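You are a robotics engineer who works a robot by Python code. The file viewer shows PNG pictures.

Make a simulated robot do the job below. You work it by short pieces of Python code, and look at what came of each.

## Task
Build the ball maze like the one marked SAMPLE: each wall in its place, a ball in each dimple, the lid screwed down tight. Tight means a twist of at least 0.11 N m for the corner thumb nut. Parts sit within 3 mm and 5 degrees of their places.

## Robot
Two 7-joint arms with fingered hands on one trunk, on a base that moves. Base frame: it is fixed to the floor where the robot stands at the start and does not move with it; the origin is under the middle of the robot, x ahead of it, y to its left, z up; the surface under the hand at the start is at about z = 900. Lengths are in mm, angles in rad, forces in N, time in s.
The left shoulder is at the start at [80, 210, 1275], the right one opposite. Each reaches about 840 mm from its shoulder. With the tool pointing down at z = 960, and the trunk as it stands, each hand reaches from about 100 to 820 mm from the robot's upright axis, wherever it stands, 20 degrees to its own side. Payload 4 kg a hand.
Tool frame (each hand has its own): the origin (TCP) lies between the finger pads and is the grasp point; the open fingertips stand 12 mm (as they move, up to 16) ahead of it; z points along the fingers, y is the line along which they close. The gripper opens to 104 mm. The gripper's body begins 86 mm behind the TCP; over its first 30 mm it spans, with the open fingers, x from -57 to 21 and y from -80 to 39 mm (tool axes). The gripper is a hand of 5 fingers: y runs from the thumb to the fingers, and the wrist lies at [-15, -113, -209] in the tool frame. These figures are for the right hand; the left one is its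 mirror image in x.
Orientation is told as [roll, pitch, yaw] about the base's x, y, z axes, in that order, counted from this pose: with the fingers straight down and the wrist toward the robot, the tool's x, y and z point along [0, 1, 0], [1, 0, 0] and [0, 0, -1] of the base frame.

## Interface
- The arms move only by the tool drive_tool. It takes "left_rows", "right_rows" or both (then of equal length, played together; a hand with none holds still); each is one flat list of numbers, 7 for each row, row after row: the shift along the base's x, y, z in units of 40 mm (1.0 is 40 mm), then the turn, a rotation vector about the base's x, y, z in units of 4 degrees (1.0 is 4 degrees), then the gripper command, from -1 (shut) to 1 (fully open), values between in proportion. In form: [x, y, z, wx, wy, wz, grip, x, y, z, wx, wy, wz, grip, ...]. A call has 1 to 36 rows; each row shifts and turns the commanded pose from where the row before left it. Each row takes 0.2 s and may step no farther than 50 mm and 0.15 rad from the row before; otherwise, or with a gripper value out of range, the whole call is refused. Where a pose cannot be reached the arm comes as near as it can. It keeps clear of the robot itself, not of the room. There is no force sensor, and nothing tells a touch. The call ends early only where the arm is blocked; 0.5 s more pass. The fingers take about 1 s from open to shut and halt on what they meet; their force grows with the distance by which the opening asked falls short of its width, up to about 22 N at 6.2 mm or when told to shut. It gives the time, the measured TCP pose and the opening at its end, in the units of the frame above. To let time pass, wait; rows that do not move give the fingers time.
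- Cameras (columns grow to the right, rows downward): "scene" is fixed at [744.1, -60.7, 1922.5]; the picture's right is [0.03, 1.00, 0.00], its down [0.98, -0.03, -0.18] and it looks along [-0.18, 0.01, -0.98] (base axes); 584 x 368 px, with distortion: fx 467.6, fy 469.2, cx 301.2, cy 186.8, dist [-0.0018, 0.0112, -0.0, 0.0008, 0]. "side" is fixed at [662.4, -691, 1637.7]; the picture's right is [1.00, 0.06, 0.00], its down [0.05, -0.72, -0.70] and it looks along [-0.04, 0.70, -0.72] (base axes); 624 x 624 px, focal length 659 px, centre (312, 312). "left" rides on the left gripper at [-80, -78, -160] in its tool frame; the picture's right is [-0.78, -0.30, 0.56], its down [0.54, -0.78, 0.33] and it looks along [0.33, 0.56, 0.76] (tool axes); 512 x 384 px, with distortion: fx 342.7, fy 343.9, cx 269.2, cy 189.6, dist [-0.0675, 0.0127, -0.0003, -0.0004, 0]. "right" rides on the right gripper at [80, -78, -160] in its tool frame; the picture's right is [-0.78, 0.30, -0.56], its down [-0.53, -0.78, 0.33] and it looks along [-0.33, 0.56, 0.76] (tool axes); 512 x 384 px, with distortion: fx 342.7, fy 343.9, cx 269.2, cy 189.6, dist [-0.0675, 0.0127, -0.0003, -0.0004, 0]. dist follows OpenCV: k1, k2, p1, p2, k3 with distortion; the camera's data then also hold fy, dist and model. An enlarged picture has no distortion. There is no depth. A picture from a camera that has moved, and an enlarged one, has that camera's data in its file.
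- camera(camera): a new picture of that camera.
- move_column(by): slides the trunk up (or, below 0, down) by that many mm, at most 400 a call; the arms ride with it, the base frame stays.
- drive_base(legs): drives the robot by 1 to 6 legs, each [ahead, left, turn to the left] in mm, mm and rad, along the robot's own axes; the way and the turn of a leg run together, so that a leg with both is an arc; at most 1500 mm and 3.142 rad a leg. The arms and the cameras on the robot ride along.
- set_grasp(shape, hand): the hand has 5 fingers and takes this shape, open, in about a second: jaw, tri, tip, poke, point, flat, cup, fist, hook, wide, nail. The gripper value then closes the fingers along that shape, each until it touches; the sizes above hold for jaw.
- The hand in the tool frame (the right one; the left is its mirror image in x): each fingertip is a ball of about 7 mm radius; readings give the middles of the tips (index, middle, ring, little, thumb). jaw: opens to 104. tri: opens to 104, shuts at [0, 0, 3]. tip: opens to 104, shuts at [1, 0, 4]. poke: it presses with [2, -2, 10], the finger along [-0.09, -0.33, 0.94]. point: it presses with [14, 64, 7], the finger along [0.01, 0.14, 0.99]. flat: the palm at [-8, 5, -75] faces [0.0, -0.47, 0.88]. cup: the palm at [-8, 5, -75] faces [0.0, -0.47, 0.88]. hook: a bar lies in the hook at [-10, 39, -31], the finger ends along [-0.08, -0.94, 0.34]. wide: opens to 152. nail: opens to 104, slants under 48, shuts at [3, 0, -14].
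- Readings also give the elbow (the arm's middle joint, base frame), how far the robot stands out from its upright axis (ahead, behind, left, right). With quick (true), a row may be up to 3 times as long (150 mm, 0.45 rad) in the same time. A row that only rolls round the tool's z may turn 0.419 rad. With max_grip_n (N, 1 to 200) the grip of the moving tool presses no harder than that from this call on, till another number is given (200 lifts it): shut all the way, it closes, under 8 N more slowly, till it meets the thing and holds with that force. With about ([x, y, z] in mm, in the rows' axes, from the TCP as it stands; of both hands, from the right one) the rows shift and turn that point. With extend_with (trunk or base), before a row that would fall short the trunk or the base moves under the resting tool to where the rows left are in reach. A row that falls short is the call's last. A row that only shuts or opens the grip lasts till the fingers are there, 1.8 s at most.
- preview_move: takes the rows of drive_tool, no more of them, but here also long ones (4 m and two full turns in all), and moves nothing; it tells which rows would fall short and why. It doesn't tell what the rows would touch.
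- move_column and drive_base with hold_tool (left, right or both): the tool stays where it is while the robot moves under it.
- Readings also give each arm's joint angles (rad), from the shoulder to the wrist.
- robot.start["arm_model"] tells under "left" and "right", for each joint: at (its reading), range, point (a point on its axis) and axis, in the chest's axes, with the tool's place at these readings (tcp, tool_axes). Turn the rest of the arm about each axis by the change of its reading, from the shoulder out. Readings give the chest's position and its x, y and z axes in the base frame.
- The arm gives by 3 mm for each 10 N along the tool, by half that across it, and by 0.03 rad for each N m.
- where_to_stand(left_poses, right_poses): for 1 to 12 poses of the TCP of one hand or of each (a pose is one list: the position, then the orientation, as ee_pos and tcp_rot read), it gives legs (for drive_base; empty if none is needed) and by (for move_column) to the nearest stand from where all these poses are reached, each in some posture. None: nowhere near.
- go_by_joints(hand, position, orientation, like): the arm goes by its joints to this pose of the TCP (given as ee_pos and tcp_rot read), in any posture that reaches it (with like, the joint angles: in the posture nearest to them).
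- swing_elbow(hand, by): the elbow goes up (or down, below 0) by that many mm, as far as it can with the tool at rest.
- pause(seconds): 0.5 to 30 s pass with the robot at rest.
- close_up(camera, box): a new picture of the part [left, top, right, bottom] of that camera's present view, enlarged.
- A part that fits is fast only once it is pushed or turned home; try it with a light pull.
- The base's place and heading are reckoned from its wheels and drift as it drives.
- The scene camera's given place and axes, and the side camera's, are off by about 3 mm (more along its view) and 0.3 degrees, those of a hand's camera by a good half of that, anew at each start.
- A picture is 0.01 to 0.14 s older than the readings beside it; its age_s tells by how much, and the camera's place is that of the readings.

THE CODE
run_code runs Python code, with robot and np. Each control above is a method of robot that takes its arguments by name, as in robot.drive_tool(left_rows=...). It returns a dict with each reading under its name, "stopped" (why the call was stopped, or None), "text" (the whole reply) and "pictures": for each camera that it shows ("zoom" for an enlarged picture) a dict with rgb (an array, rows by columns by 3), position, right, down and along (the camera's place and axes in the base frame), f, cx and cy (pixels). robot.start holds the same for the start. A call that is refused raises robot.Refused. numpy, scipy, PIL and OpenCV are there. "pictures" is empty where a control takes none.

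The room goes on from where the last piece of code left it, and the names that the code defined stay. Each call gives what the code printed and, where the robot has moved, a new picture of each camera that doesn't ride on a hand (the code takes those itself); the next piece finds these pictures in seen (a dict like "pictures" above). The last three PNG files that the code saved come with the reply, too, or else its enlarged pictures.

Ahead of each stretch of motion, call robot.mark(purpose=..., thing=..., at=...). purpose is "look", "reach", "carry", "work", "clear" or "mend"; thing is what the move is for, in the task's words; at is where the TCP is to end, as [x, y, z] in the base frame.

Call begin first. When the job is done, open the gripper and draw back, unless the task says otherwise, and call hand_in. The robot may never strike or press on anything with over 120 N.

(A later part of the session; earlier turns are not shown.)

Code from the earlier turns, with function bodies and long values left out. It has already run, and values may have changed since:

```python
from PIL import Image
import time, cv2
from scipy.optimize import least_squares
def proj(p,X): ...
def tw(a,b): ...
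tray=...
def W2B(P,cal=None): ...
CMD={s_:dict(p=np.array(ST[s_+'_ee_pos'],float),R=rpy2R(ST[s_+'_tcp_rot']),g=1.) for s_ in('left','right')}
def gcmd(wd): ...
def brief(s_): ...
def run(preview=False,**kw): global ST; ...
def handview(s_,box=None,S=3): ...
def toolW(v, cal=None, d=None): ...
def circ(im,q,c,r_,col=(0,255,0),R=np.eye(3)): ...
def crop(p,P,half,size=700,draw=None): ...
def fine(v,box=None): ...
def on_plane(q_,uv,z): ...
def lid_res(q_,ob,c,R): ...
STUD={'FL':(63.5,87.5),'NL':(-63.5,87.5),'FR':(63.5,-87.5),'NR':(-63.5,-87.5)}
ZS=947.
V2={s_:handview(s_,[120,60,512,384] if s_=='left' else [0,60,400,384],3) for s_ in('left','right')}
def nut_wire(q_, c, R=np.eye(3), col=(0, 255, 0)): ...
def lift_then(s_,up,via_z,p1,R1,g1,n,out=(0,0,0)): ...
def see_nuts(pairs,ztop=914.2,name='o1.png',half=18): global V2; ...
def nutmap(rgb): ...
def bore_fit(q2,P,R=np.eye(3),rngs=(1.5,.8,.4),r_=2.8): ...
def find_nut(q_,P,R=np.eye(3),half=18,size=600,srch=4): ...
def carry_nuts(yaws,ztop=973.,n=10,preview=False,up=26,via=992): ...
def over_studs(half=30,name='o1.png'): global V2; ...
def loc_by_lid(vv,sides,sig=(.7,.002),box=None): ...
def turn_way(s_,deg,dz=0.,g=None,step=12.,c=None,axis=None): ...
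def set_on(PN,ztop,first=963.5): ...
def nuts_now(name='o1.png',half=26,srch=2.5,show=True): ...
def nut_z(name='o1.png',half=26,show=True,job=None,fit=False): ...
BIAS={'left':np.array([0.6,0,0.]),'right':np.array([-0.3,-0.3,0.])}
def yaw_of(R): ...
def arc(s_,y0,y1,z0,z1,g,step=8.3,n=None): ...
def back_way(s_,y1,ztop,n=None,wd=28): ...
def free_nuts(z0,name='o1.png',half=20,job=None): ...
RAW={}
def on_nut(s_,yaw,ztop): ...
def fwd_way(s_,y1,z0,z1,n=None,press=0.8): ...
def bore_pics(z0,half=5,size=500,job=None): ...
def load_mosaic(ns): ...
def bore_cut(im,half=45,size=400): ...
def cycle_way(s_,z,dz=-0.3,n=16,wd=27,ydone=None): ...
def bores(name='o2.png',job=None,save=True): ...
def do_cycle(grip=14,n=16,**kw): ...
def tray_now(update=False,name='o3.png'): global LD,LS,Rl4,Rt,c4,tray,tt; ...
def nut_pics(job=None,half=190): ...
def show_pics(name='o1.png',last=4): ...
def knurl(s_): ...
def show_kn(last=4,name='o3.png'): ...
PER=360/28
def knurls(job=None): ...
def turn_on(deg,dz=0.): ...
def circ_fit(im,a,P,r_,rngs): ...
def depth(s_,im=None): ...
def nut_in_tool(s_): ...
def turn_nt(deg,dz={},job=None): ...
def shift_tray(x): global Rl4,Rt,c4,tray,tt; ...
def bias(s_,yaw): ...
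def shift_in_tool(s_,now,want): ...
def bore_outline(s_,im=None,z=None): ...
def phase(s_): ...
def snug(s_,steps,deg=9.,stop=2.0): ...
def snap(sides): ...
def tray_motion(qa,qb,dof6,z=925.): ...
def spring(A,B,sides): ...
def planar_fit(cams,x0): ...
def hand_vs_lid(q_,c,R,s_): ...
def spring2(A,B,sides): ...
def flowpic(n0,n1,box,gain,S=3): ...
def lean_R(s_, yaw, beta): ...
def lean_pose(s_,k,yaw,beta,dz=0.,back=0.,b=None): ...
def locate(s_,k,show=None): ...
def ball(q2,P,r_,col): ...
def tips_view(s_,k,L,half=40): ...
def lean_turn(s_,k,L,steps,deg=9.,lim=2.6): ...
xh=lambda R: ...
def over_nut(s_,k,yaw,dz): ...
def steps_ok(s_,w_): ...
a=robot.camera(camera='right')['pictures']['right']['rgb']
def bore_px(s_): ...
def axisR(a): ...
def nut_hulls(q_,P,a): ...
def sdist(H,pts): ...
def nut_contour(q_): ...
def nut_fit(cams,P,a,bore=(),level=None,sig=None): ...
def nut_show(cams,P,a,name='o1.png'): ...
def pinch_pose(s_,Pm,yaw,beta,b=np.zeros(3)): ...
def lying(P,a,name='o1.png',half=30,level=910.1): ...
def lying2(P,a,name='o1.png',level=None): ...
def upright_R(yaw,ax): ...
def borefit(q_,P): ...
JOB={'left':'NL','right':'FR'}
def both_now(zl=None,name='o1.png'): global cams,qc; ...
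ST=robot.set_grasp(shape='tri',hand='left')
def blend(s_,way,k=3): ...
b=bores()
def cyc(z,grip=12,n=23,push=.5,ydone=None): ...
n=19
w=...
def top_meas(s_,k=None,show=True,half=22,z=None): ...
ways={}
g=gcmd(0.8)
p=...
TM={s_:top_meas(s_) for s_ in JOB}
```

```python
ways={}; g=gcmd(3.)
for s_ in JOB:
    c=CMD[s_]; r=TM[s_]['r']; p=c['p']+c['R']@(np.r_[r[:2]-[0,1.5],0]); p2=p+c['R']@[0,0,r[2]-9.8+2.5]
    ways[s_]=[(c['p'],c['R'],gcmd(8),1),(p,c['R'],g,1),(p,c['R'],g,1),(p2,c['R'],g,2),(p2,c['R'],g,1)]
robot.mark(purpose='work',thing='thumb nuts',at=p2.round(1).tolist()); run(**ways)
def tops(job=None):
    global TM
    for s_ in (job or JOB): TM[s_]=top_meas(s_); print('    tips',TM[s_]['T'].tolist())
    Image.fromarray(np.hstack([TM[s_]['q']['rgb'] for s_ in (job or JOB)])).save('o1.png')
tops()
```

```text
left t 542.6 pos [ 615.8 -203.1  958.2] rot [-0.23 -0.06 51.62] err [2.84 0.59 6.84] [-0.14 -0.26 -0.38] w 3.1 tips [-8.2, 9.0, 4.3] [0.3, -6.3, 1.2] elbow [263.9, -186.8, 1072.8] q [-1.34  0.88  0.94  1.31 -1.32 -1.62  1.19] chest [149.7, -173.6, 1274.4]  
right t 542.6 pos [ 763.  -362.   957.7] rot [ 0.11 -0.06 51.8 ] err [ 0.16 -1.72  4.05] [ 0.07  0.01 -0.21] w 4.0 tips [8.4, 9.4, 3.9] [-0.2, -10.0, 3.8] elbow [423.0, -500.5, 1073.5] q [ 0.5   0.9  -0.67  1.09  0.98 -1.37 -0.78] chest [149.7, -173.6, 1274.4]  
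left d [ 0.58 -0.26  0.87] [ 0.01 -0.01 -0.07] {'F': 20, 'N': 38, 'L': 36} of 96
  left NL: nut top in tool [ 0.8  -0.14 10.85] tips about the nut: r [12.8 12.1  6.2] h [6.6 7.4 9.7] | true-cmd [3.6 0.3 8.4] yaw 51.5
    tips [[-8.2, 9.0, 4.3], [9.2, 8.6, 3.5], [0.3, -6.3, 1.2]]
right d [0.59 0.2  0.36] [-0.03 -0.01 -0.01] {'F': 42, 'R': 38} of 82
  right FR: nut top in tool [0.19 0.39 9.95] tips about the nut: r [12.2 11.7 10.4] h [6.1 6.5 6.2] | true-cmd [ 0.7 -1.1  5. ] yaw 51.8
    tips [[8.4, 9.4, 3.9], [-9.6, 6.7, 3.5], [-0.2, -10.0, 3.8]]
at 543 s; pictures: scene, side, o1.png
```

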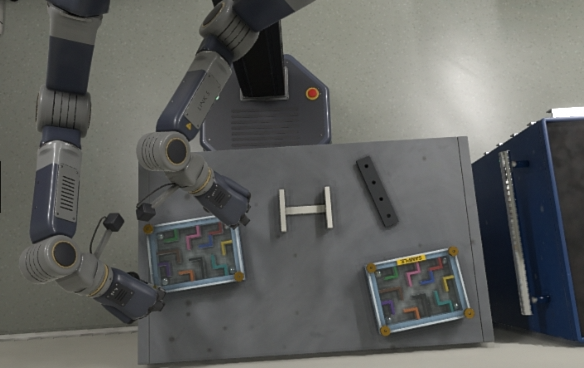

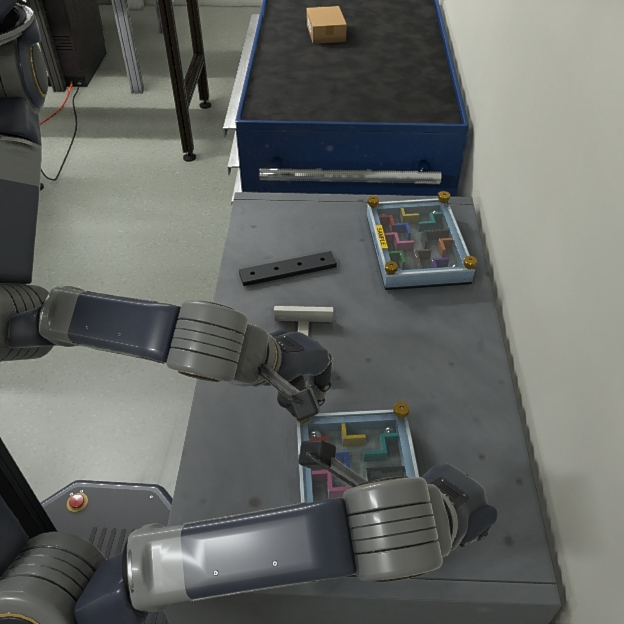

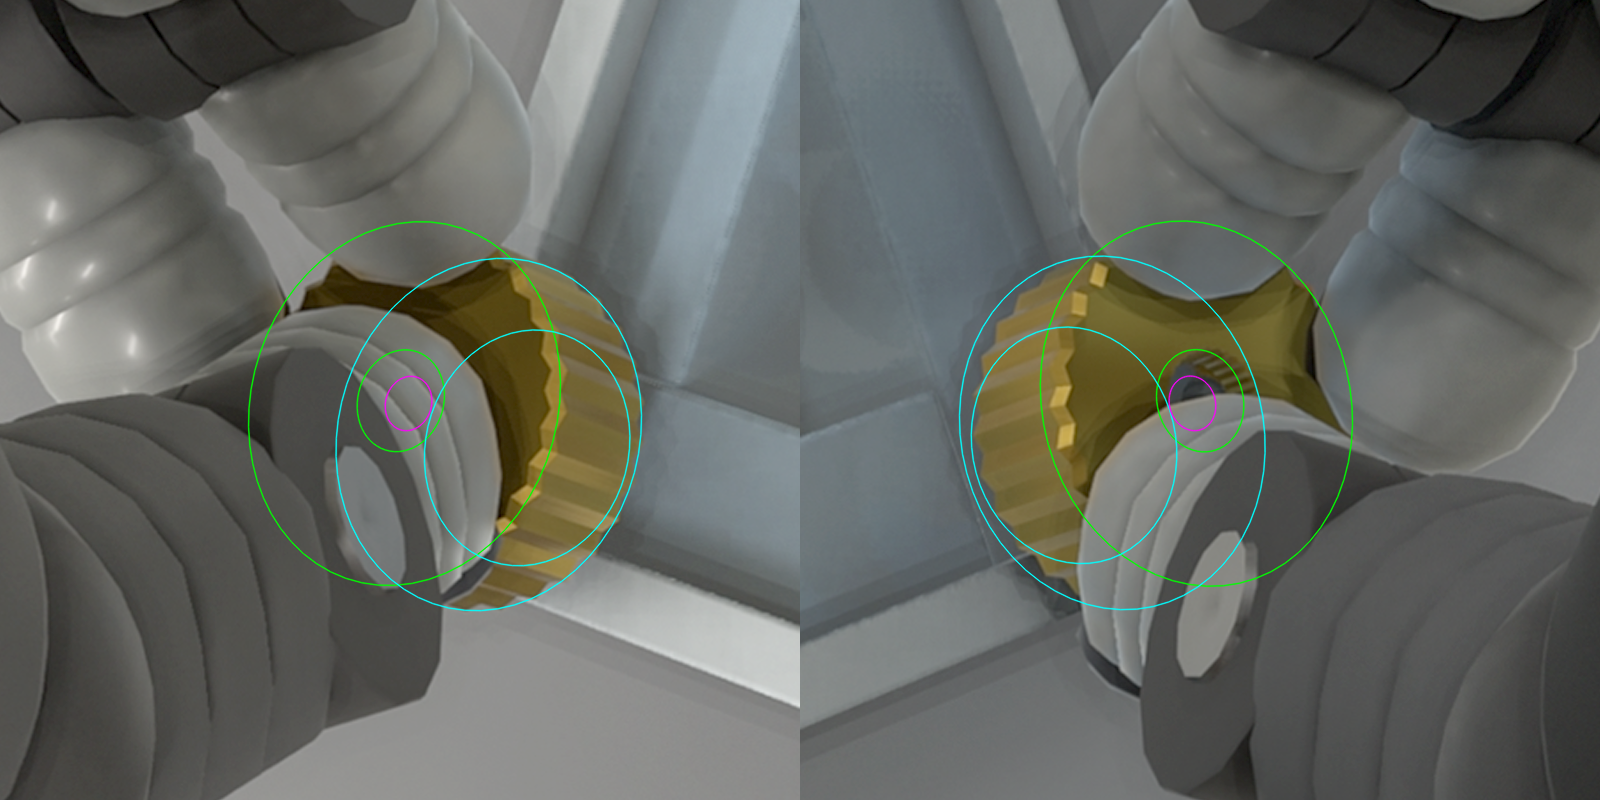

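```python
g=gcmd(3.)
c=CMD['left']; pu=c['p']+[0,0,7.5]+c['R']@[0.3,-0.3,0]
wl=[(pu,c['R'],g,1),(pu,c['R'],gcmd(18),1),(pu,c['R'],g,1)]
c=CMD['right']; p=c['p']+c['R']@[0,-1.1,0]+[-1.0,-0.8,-3.5]
wr=[(c['p']+c['R']@[0,-1.1,0],c['R'],g,1),(p,c['R'],g,2)]
robot.mark(purpose='work',thing='thumb nuts',at=p.round(1).tolist()); run(left=wl,right=wr); tops()
```

```text
left t 543.7 pos [ 613.  -204.4  962.4] rot [ 0.11  0.11 51.68] err [ 0.46 -0.66  3.54] [-0.07  0.12 -0.33] w 3.0 tips [-8.4, 7.8, 4.5] [0.6, -10.6, 2.8] elbow [263.7, -184.0, 1075.2] q [-1.35  0.88  0.94  1.31 -1.32 -1.64  1.18] chest [149.3, -173.6, 1274.4]  
right t 543.7 pos [ 761.7 -362.9  958.8] rot [-0.11 -0.4  51.85] err [ 0.54 -0.95  8.65] [ 0.2  -0.38 -0.16] w 4.6 tips [8.4, 9.4, 3.9] [-0.2, -10.0, 3.8] elbow [416.8, -499.9, 1074.6] q [ 0.5   0.89 -0.67  1.1   0.98 -1.36 -0.79] chest [149.3, -173.6, 1274.4]  
left d [ 0.3   0.27 -0.22] [-0.   -0.23 -0.36] {'F': 17, 'N': 36, 'L': 38} of 92
  left NL: nut top in tool [-0.93  1.57 14.05] tips about the nut: r [ 9.7 11.8 12.3] h [ 9.6 10.5 11.3] | true-cmd [1.6 0.1 4.1] yaw 51.2
    tips [[-8.4, 7.8, 4.5], [8.7, 8.4, 3.6], [0.6, -10.6, 2.8]]
right d [-0.08 -0.59 -0.07] [-0.02 -0.01 -0.7 ] {'F': 41, 'R': 37} of 80
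  right FR: nut top in tool [-0.11  2.49 10.04] tips about the nut: r [11.   9.9 12.5] h [6.1 7.  6.2] | true-cmd [ 0.7 -0.9  8.5] yaw 51.2
    tips [[8.4, 9.4, 3.9], [-8.1, 8.3, 3.0], [-0.2, -10.0, 3.8]]
at 561 s; pictures: scene, side, o1.png
```

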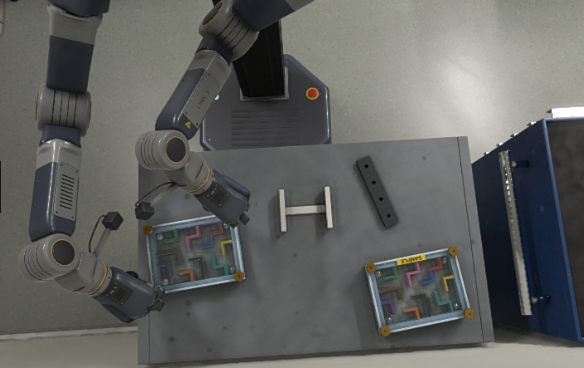

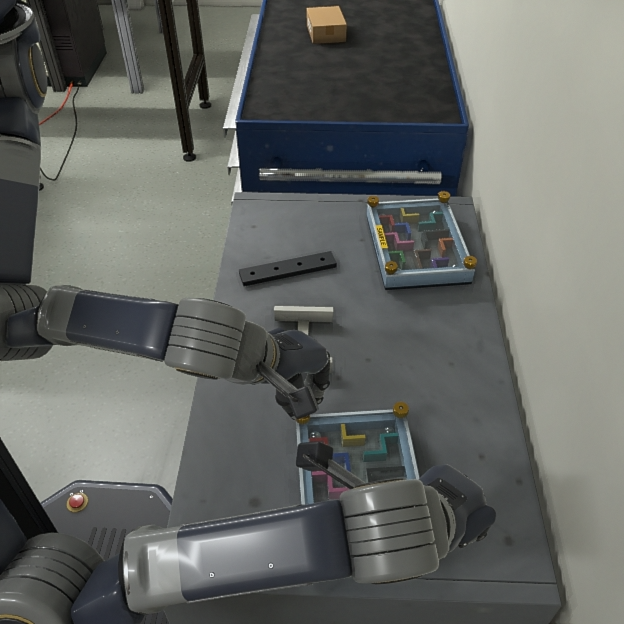

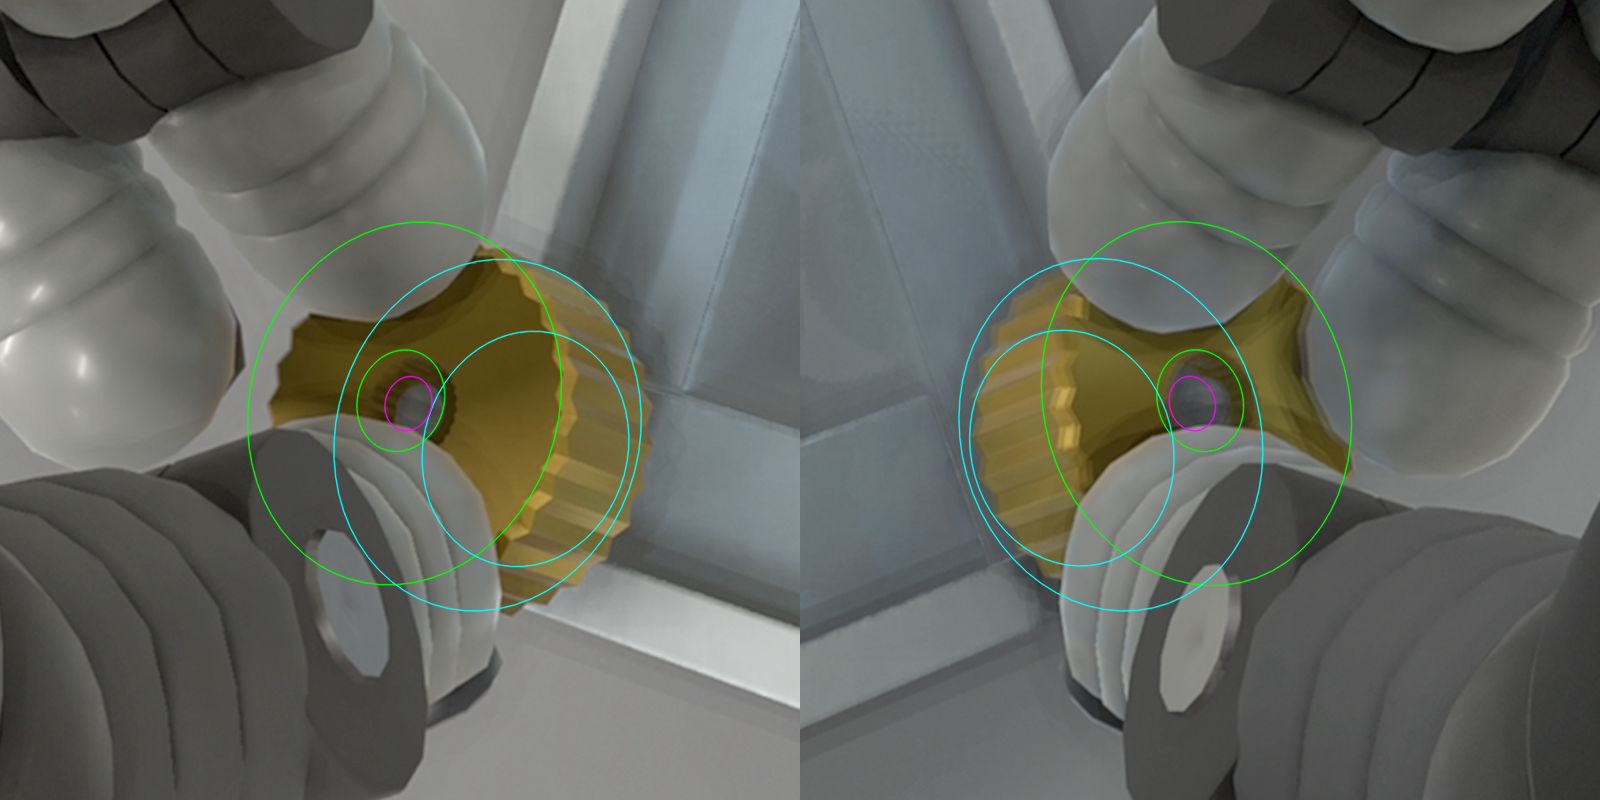

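```python
a=robot.close_up(camera='scene',box=[140,205,250,300]); print(a['time']); b=robot.close_up(camera='scene',box=[140,205,250,300]); print(b['time'])
A_,B_=a['pictures']['zoom']['rgb'],b['pictures']['zoom']['rgb']
Image.fromarray(np.hstack([A_,np.clip(128+4*(A_.astype(int)-B_),0,255).astype(np.uint8)])).save('o1.png')
print({k:v for k,v in b.items() if k.endswith(('pos','tips','rot'))})
```

```text
Traceback (most recent call last):
  File "code289", line 1, in <module>
    a=robot.close_up(camera='scene',box=[140,205,250,300]); print(a['time']); b=robot.close_up(camera='scene',box=[140,205,250,300]); print(b['time'])
                                                                  ~^^^^^^^^
KeyError: 'time'
at 564 s; pictures: 4118_zoom.png
```

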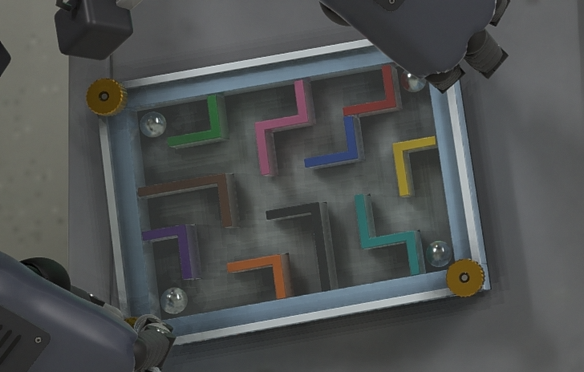

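```python
b=robot.close_up(camera='scene',box=[140,205,250,300]); print(b['text'])
A_,B_=a['pictures']['zoom']['rgb'],b['pictures']['zoom']['rgb']
Image.fromarray(np.hstack([B_,np.clip(128+4*(A_.astype(int)-B_),0,255).astype(np.uint8)])).resize((2336,744)).save('o1.png')
```

```text
3.93 times; it has an f, cx and cy of its own
at 568 s; pictures: none, as the robot has not moved
```

View /tmp/o1.png

```text
The path /tmp/o1.png does not exist. Please provide a valid path.
```

```python
import os; print(os.getcwd())
Image.fromarray(np.hstack([B_,np.clip(128+4*(A_.astype(int)-B_),0,255).astype(np.uint8)])).resize((1900,605)).save('o2.png')
```

```text
/workdir/runs/start0
at 568 s; pictures: o2.png
```

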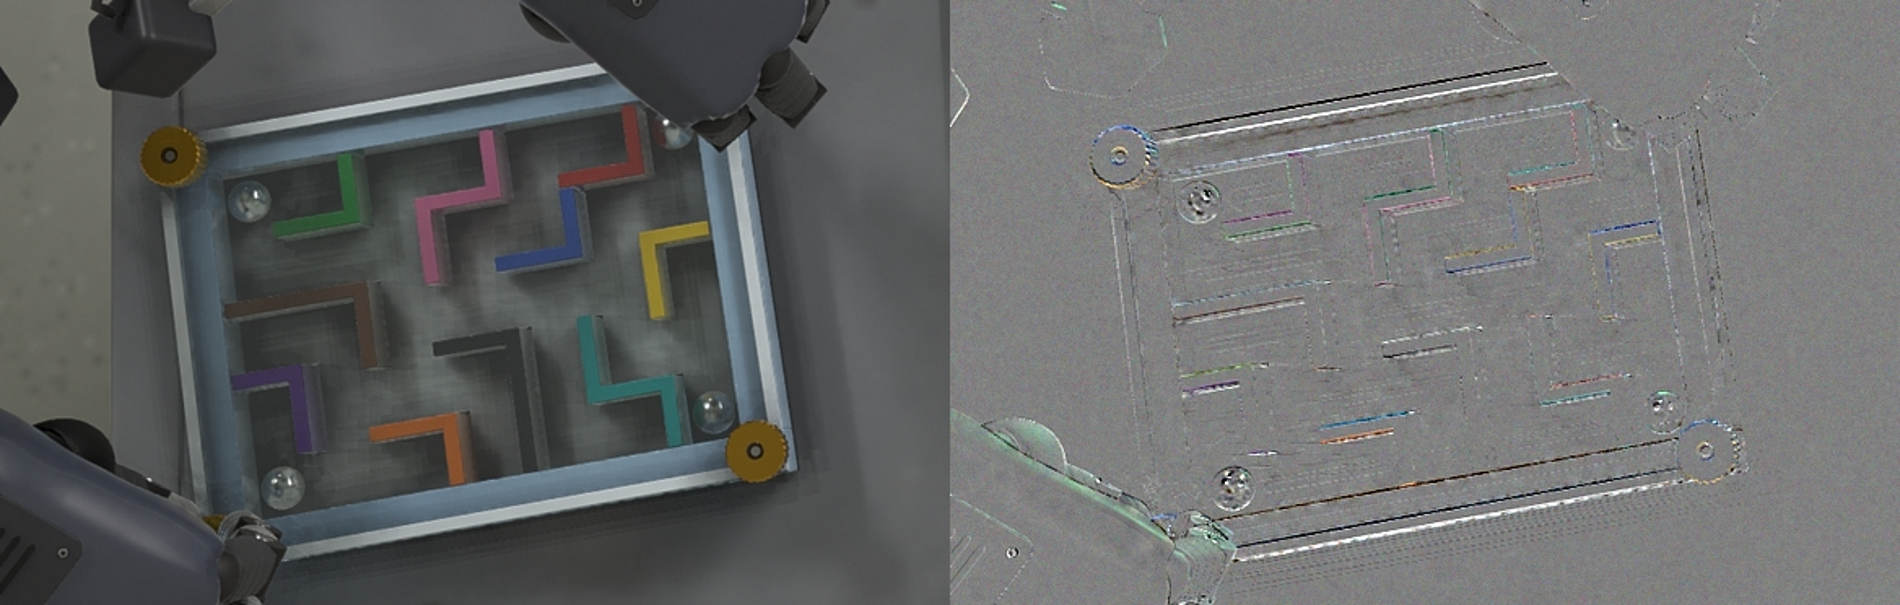

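```python
ST=robot.pause(seconds=0.5); brief('left'); brief('right'); print(ST['right_fingertips'])
tray_now(update=True); print(tray,np.degrees(tray[2]))
```

```text
left t 571.8 pos [ 613.1 -204.5  962.6] rot [ 0.11  0.11 51.68] err [ 0.56 -0.76  3.74] [-0.07  0.12 -0.33] w 2.8 tips [-8.4, 7.8, 4.5] [0.6, -10.6, 2.8] elbow [263.7, -184.0, 1075.2] q [-1.35  0.88  0.94  1.31 -1.32 -1.64  1.18] chest [151.1, -172.7, 1274.3]  
right t 571.8 pos [ 761.7 -362.9  959.3] rot [-0.11 -0.52 51.8 ] err [ 0.54 -0.95  9.15] [ 0.29 -0.45 -0.21] w 4.1 tips [9.2, 9.0, 4.2] [-0.2, -10.0, 3.8] elbow [417.1, -500.5, 1074.0] q [ 0.5   0.89 -0.67  1.1   0.98 -1.36 -0.79] chest [151.1, -172.7, 1274.3]  
[[9.2, 9.0, 4.2], [-7.6, 8.9, 3.7], [-25.7, -7.2, -56.3], [-34.9, -7.9, -62.2], [-0.2, -10.0, 3.8]]
tray moved [-0.69 -0.23] 0.90 deg [148, 98] [156, 104]
[ 691.   -282.1     0.14  912.16] 8.015876614379534
at 577 s; pictures: scene, side, o3.png
```

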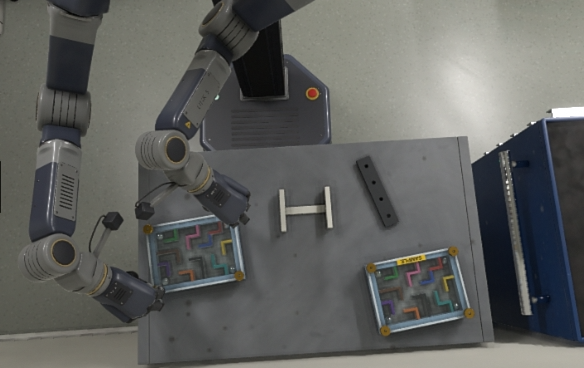

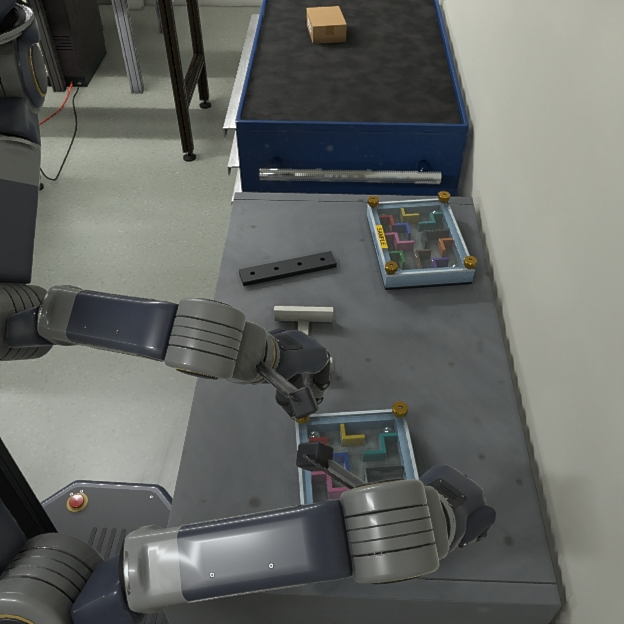

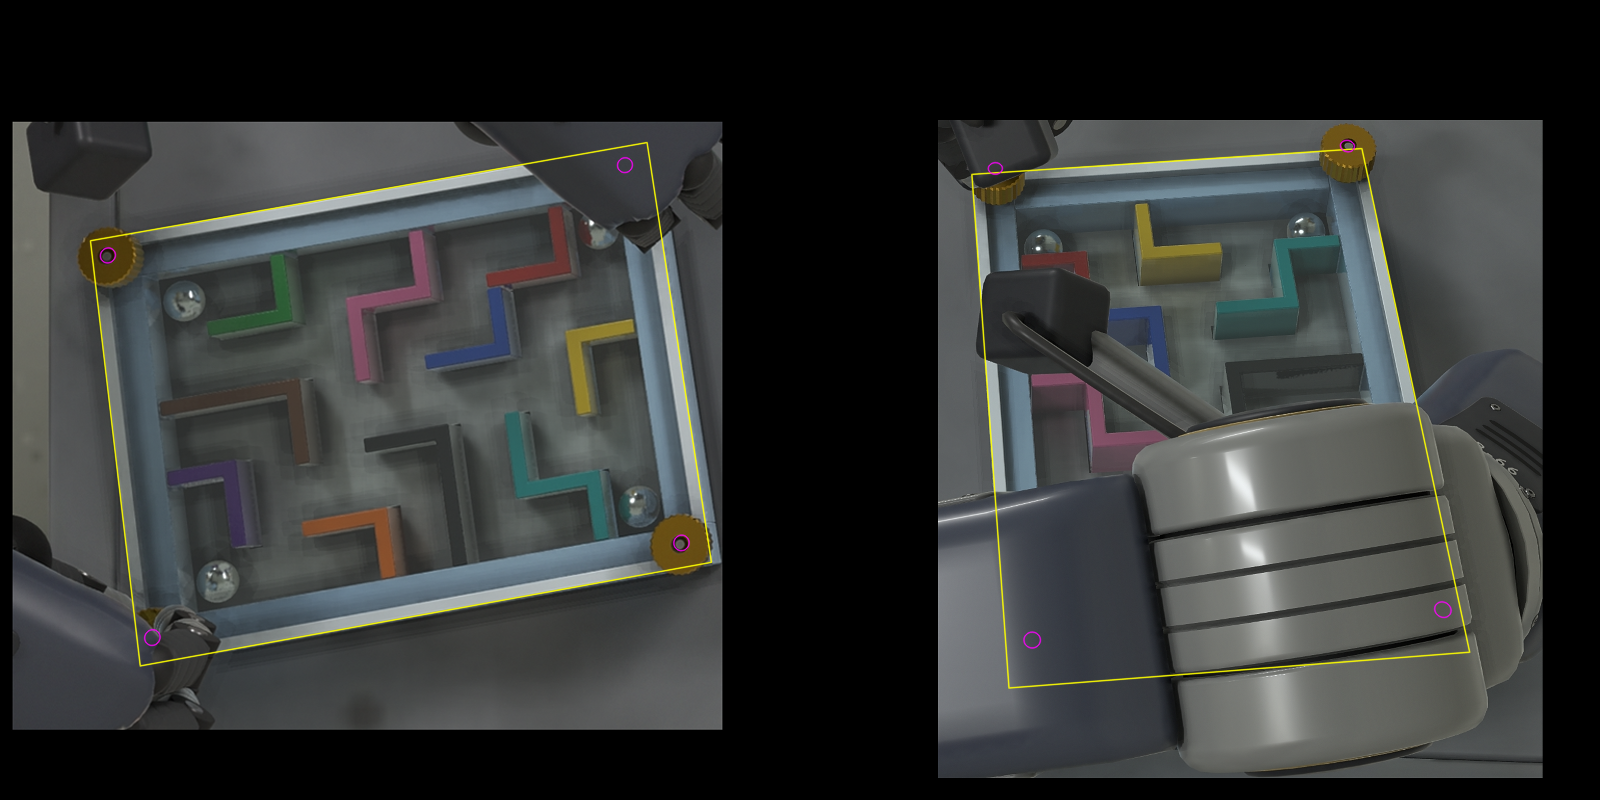

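```python
TM['left']=top_meas('left'); r=TM['left']['r']; g=gcmd(3.)
c=CMD['left']; p=c['p']+c['R']@(r-[0,1.5,11.5]); p2=p+[-1.0,-0.6,-1.5-3.5]
robot.mark(purpose='work',thing='thumb nuts',at=p2.round(1).tolist()); run(left=[(p,c['R'],g,2),(p,c['R'],g,1),(p2,c['R'],g,2),(p2,c['R'],g,1)]); tops()
```

```text
left d [0.56 0.02 0.36] [-0.06  0.05 -0.15] {'F': 23, 'N': 36, 'L': 39} of 98
  left NL: nut top in tool [ 0.03 -0.6  14.82] tips about the nut: r [11.9 12.1 10. ] h [10.3 10.2 12. ] | true-cmd [ 1.8 -0.2  4.8] yaw 51.4
left t 590.2 pos [ 612.1 -205.9  958. ] rot [-0.23 -0.17 51.51] err [1.88 0.07 7.45] [-0.05 -0.33 -0.5 ] w 3.1 tips [-8.4, 7.8, 4.5] [0.6, -10.6, 2.8] elbow [260.0, -177.8, 1072.7] q [-1.35  0.87  0.94  1.31 -1.32 -1.63  1.2 ] chest [150.7, -172.3, 1274.5]  
left d [0.84 0.98 1.07] [ 0.01 -0.01 -0.22] {'F': 13, 'N': 36, 'L': 36} of 87
  left NL: nut top in tool [ 0.02  0.57 10.55] tips about the nut: r [11.1 11.8 11.2] h [6.  7.5 7.7] | true-cmd [3.3 1.1 8.9] yaw 51.3
    tips [[-8.4, 7.8, 4.5], [9.4, 7.8, 3.0], [0.6, -10.6, 2.8]]
right d [ 0.45 -0.02  0.29] [-0.05 -0.03 -0.29] {'F': 42, 'R': 37} of 80
  right FR: nut top in tool [-0.26  2.58 10.67] tips about the nut: r [10.3 11.  12.6] h [7.4 6.8 6.9] | true-cmd [1.1 0.1 9.2] yaw 51.7
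    tips [[8.2, 8.5, 3.3], [-9.2, 8.9, 3.9], [-0.2, -10.0, 3.8]]
at 590 s; pictures: scene, side, o1.png
```

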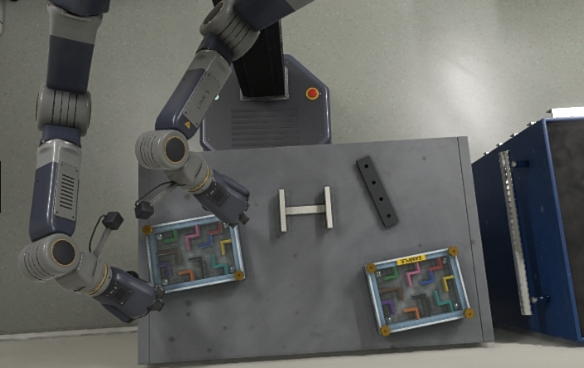

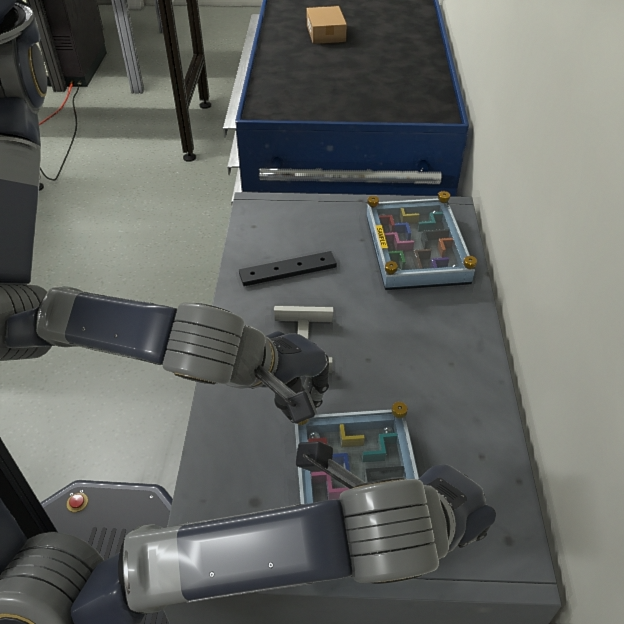

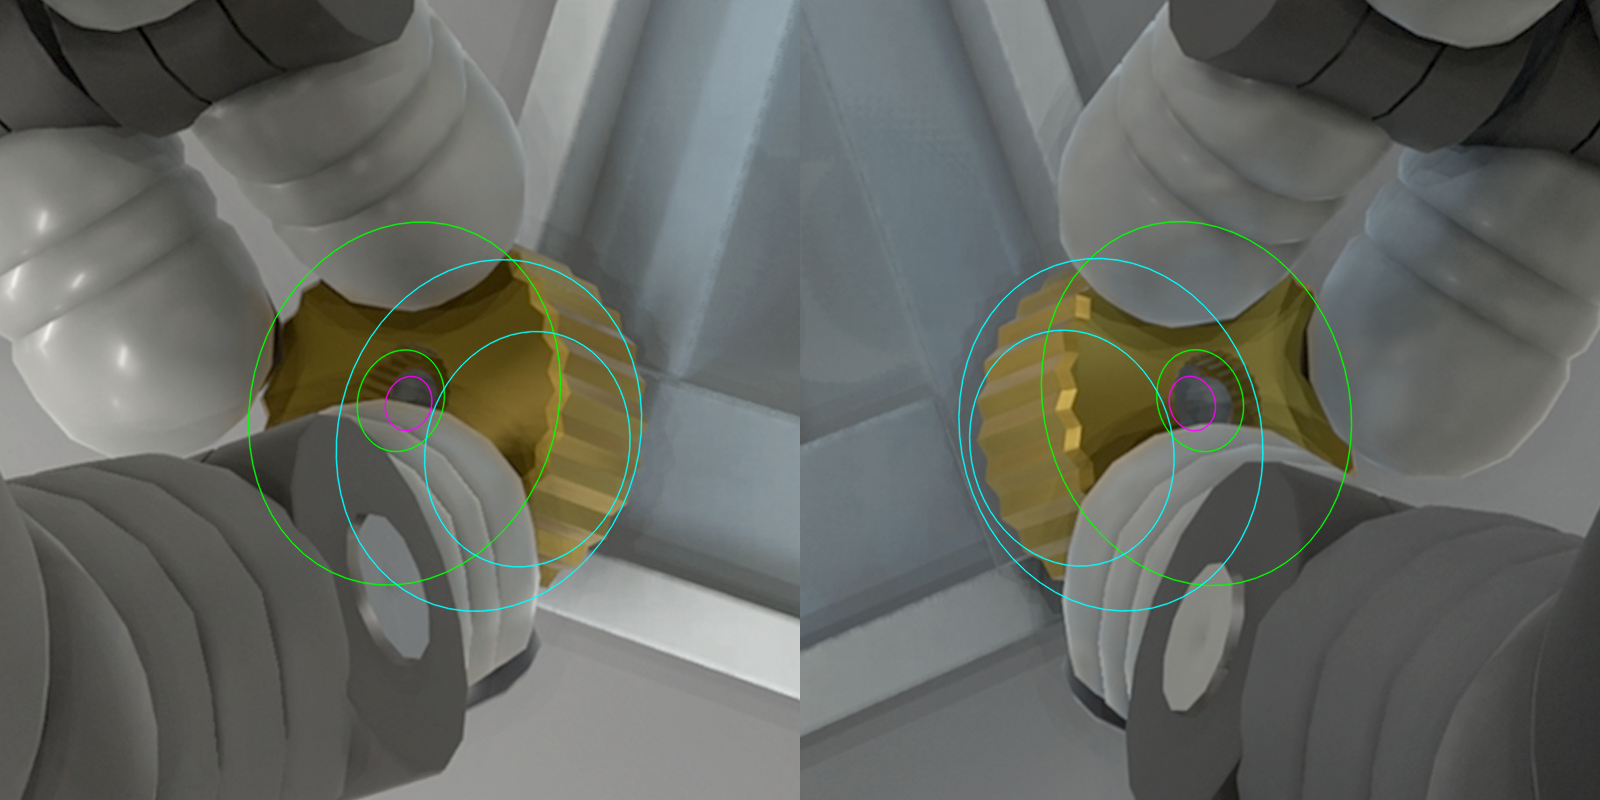

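```python
def teeth(M,show=False):
    # nut centre and knurl phase from the serrated lower outline (gold against grey) and the bore
    qf=M['qf']; a=cv2.GaussianBlur(qf['rgb'].astype(np.float32),(0,0),.7); gold=np.clip(((a[...,0]+4)/(a[...,2]+4)-1.1)/.6,0,1).astype(np.float32)
    S=M['S']; Pb,d=circ_fit(qf,a,S,2.8,(.8,.45,.3)); v=qf['position']-S; a0=np.arctan2(v[1],v[0])
    def samp(img,P,rr,ang):
        pts=P+np.stack([rr[:,None]*np.cos(ang),rr[:,None]*np.sin(ang),0*rr[:,None]*ang],-1); U=proj(qf,pts.reshape(-1,3)).reshape(len(rr),len(ang),2).astype(np.float32); return cv2.remap(img,U[...,0],U[...,1],cv2.INTER_LINEAR)
    # side of the tool's x axis that faces the camera
    xt=M['Rv'][:,0]*np.sign(M['Rv'][:,0]@v); ax=np.arctan2(xt[1],xt[0]); mid=ax+np.angle(np.exp(1j*(a0-ax)))*.45
    ang=mid+np.radians(np.arange(-38.5,38.6,.25)); rr=np.arange(8.2,11.6,.05); G=samp(gold,Pb-[0,0,8.9],rr,ang); prof=G.sum(0)*.05+8.2
    w=np.hanning(len(ang)); pr=prof-np.polyval(np.polyfit(ang-mid,prof,3),ang-mid); F=(w*pr*np.exp(28j*ang)).sum()/w.sum()*2
    ph=(np.degrees(np.angle(F))/28-np.degrees(tray[2]))%PER
    r=M['Rv'].T@(Pb-M['tv']); M['rb']=r; M['Pb']=Pb; M['ph']=ph
    print('    teeth at %.2f (amp %.2f, rim %.2f); bore from model'%(ph,abs(F),np.median(prof)),(Pb-S).round(2),'in tool',r.round(2),'dr %.2f'%d)
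    M['strip']=cv2.resize((G*255).astype(np.uint8),(800,100))
    return ph
for s_ in JOB: teeth(TM[s_])
ims=[]
for s_ in JOB:
    M=TM[s_]; q2=dict(RAW[s_],rgb=RAW[s_]['rgb'].copy()); circ(q2['rgb'],q2,M['Pb'],2.8,(0,255,0)); circ(q2['rgb'],q2,M['Pb']-[0,0,8.9],9.85,(0,255,255)); ims.append(np.vstack([q2['rgb'],np.dstack([M['strip']]*3)]))
Image.fromarray(np.hstack(ims)).save('o1.png')
```

```text
teeth at 3.77 (amp 0.21, rim 10.07); bore from model [ 0.13 -0.16 -0.12] in tool [-0.18  0.52 10.67] dr 0.03
    teeth at 10.91 (amp 0.19, rim 9.99); bore from model [ 0.76 -0.28  0.53] in tool [-1.02  2.84 10.15] dr 0.01
at 590 s; pictures: o1.png
```

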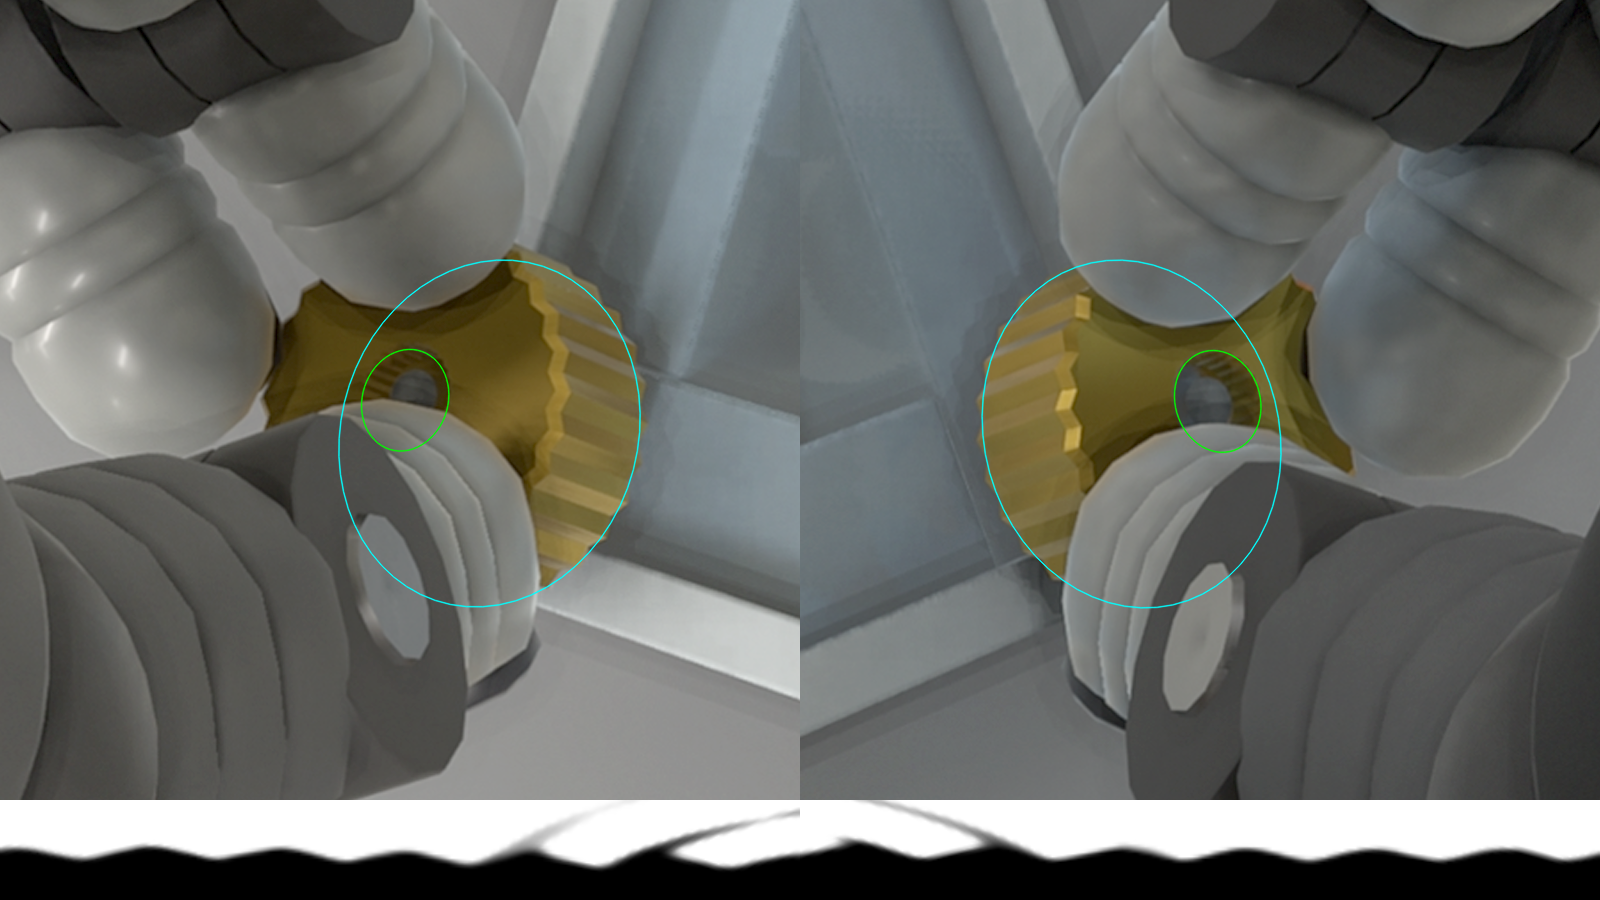

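```python
def arcfit(qf,img,P,r_,a0,half,rngs,sign=0):
    P=np.array(P,float); ang=a0+np.radians(np.arange(-half,half+1,3.)); E=np.c_[np.cos(ang),np.sin(ang),0*ang]
    for rg in rngs:
        rr=np.arange(-rg,rg+1e-6,.02); U=proj(qf,(P+(r_+rr)[:,None,None]*E).reshape(-1,3)).reshape(len(rr),len(ang),2).astype(np.float32); A=cv2.remap(img,U[...,0],U[...,1],cv2.INTER_CUBIC)
        D=np.gradient(A,axis=0); G=np.linalg.norm(D,axis=-1) if A.ndim==3 else (sign*D if sign else abs(D)); e=rr[G.argmax(0)]
        x=least_squares(lambda x:(E[:,:2]@x-e)/.06,np.zeros(2),loss='cauchy').x; P[:2]+=x
    return P,np.median(abs(E[:,:2]@x-e))
def teeth(M):
    qf=M['qf']; a=cv2.GaussianBlur(qf['rgb'].astype(np.float32),(0,0),.7); ratio=((a[...,0]+4)/(a[...,2]+4)).astype(np.float32); gold=np.clip((ratio-1.1)/.6,0,1).astype(np.float32)
    S=M['S']; Rv=M['Rv']; v=qf['position']-S; xt=Rv[:,0]*np.sign(Rv[:,0]@v); ax=np.arctan2(xt[1],xt[0]); far=np.arctan2(-v[1],-v[0]); ay=np.arctan2(Rv[1,1],Rv[0,1]); am=far+np.angle(np.exp(1j*(ay-far)))*.5
    Pb,d=circ_fit(qf,a,S,2.8,(.8,.45)); Pb=on_plane(qf,proj(qf,Pb)[0],S[2]); Pb,e1=arcfit(qf,a,Pb,2.8,am,105,(.4,.3))
    Pt,e2=arcfit(qf,gold,Pb-[0,0,.85],1.5,am,105,(.5,.3),sign=1); ut,ub=proj(qf,Pt)[0],proj(qf,Pb)[0]; e=proj(qf,Pb-[0,0,1])[0]-ub; dep=(ut-ub)@e/(e@e)
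    mid=ax+np.angle(np.exp(1j*(ay-ax)))*.08; ang=mid+np.radians(np.arange(-32,32.1,.25)); rr=np.arange(9.0,11.6,.05)
    pts=Pb-[0,0,8.9]+np.stack([rr[:,None]*np.cos(ang),rr[:,None]*np.sin(ang),0*rr[:,None]*ang],-1); U=proj(qf,pts.reshape(-1,3)).reshape(len(rr),len(ang),2).astype(np.float32); G=cv2.remap(gold,U[...,0],U[...,1],cv2.INTER_LINEAR); prof=G.sum(0)*.05+9
    w=np.hanning(len(ang)); pr=prof-np.polyval(np.polyfit(ang-mid,prof,2),ang-mid); F=(w*pr*np.exp(28j*ang)).sum()/w.sum()*2; ph=(np.degrees(np.angle(F))/28-np.degrees(tray[2]))%PER
    r=Rv.T@(Pb-M['tv']); M.update(rb=r,Pb=Pb,Pt=Pt,ph=ph,dep=dep,strip=cv2.resize((G*255).astype(np.uint8),(800,60)))
    print('    teeth at %.2f (amp %.2f), depth %.3f (fit %.2f %.2f); nut in tool'%(ph,abs(F),dep,e1,e2),r.round(2))
def show_tops(job=None):
    ims=[]
    for s_ in (job or JOB):
        M=TM[s_]; q2=dict(RAW[s_],rgb=RAW[s_]['rgb'].copy()); circ(q2['rgb'],q2,M['Pb'],2.8,(0,255,0)); circ(q2['rgb'],q2,M['Pt'],1.5,(255,0,255)); ims.append(np.vstack([q2['rgb'],np.dstack([M['strip']]*3)]))
    Image.fromarray(np.hstack(ims)).save('o1.png')
for s_ in JOB: teeth(TM[s_])
show_tops()
```

```text
teeth at 3.16 (amp 0.27), depth 0.821 (fit 0.12 0.03); nut in tool [-0.25  0.48 10.55]
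    teeth at 11.48 (amp 0.25), depth 0.930 (fit 0.04 0.04); nut in tool [-1.29  3.09 10.68]
at 590 s; pictures: o1.png
```

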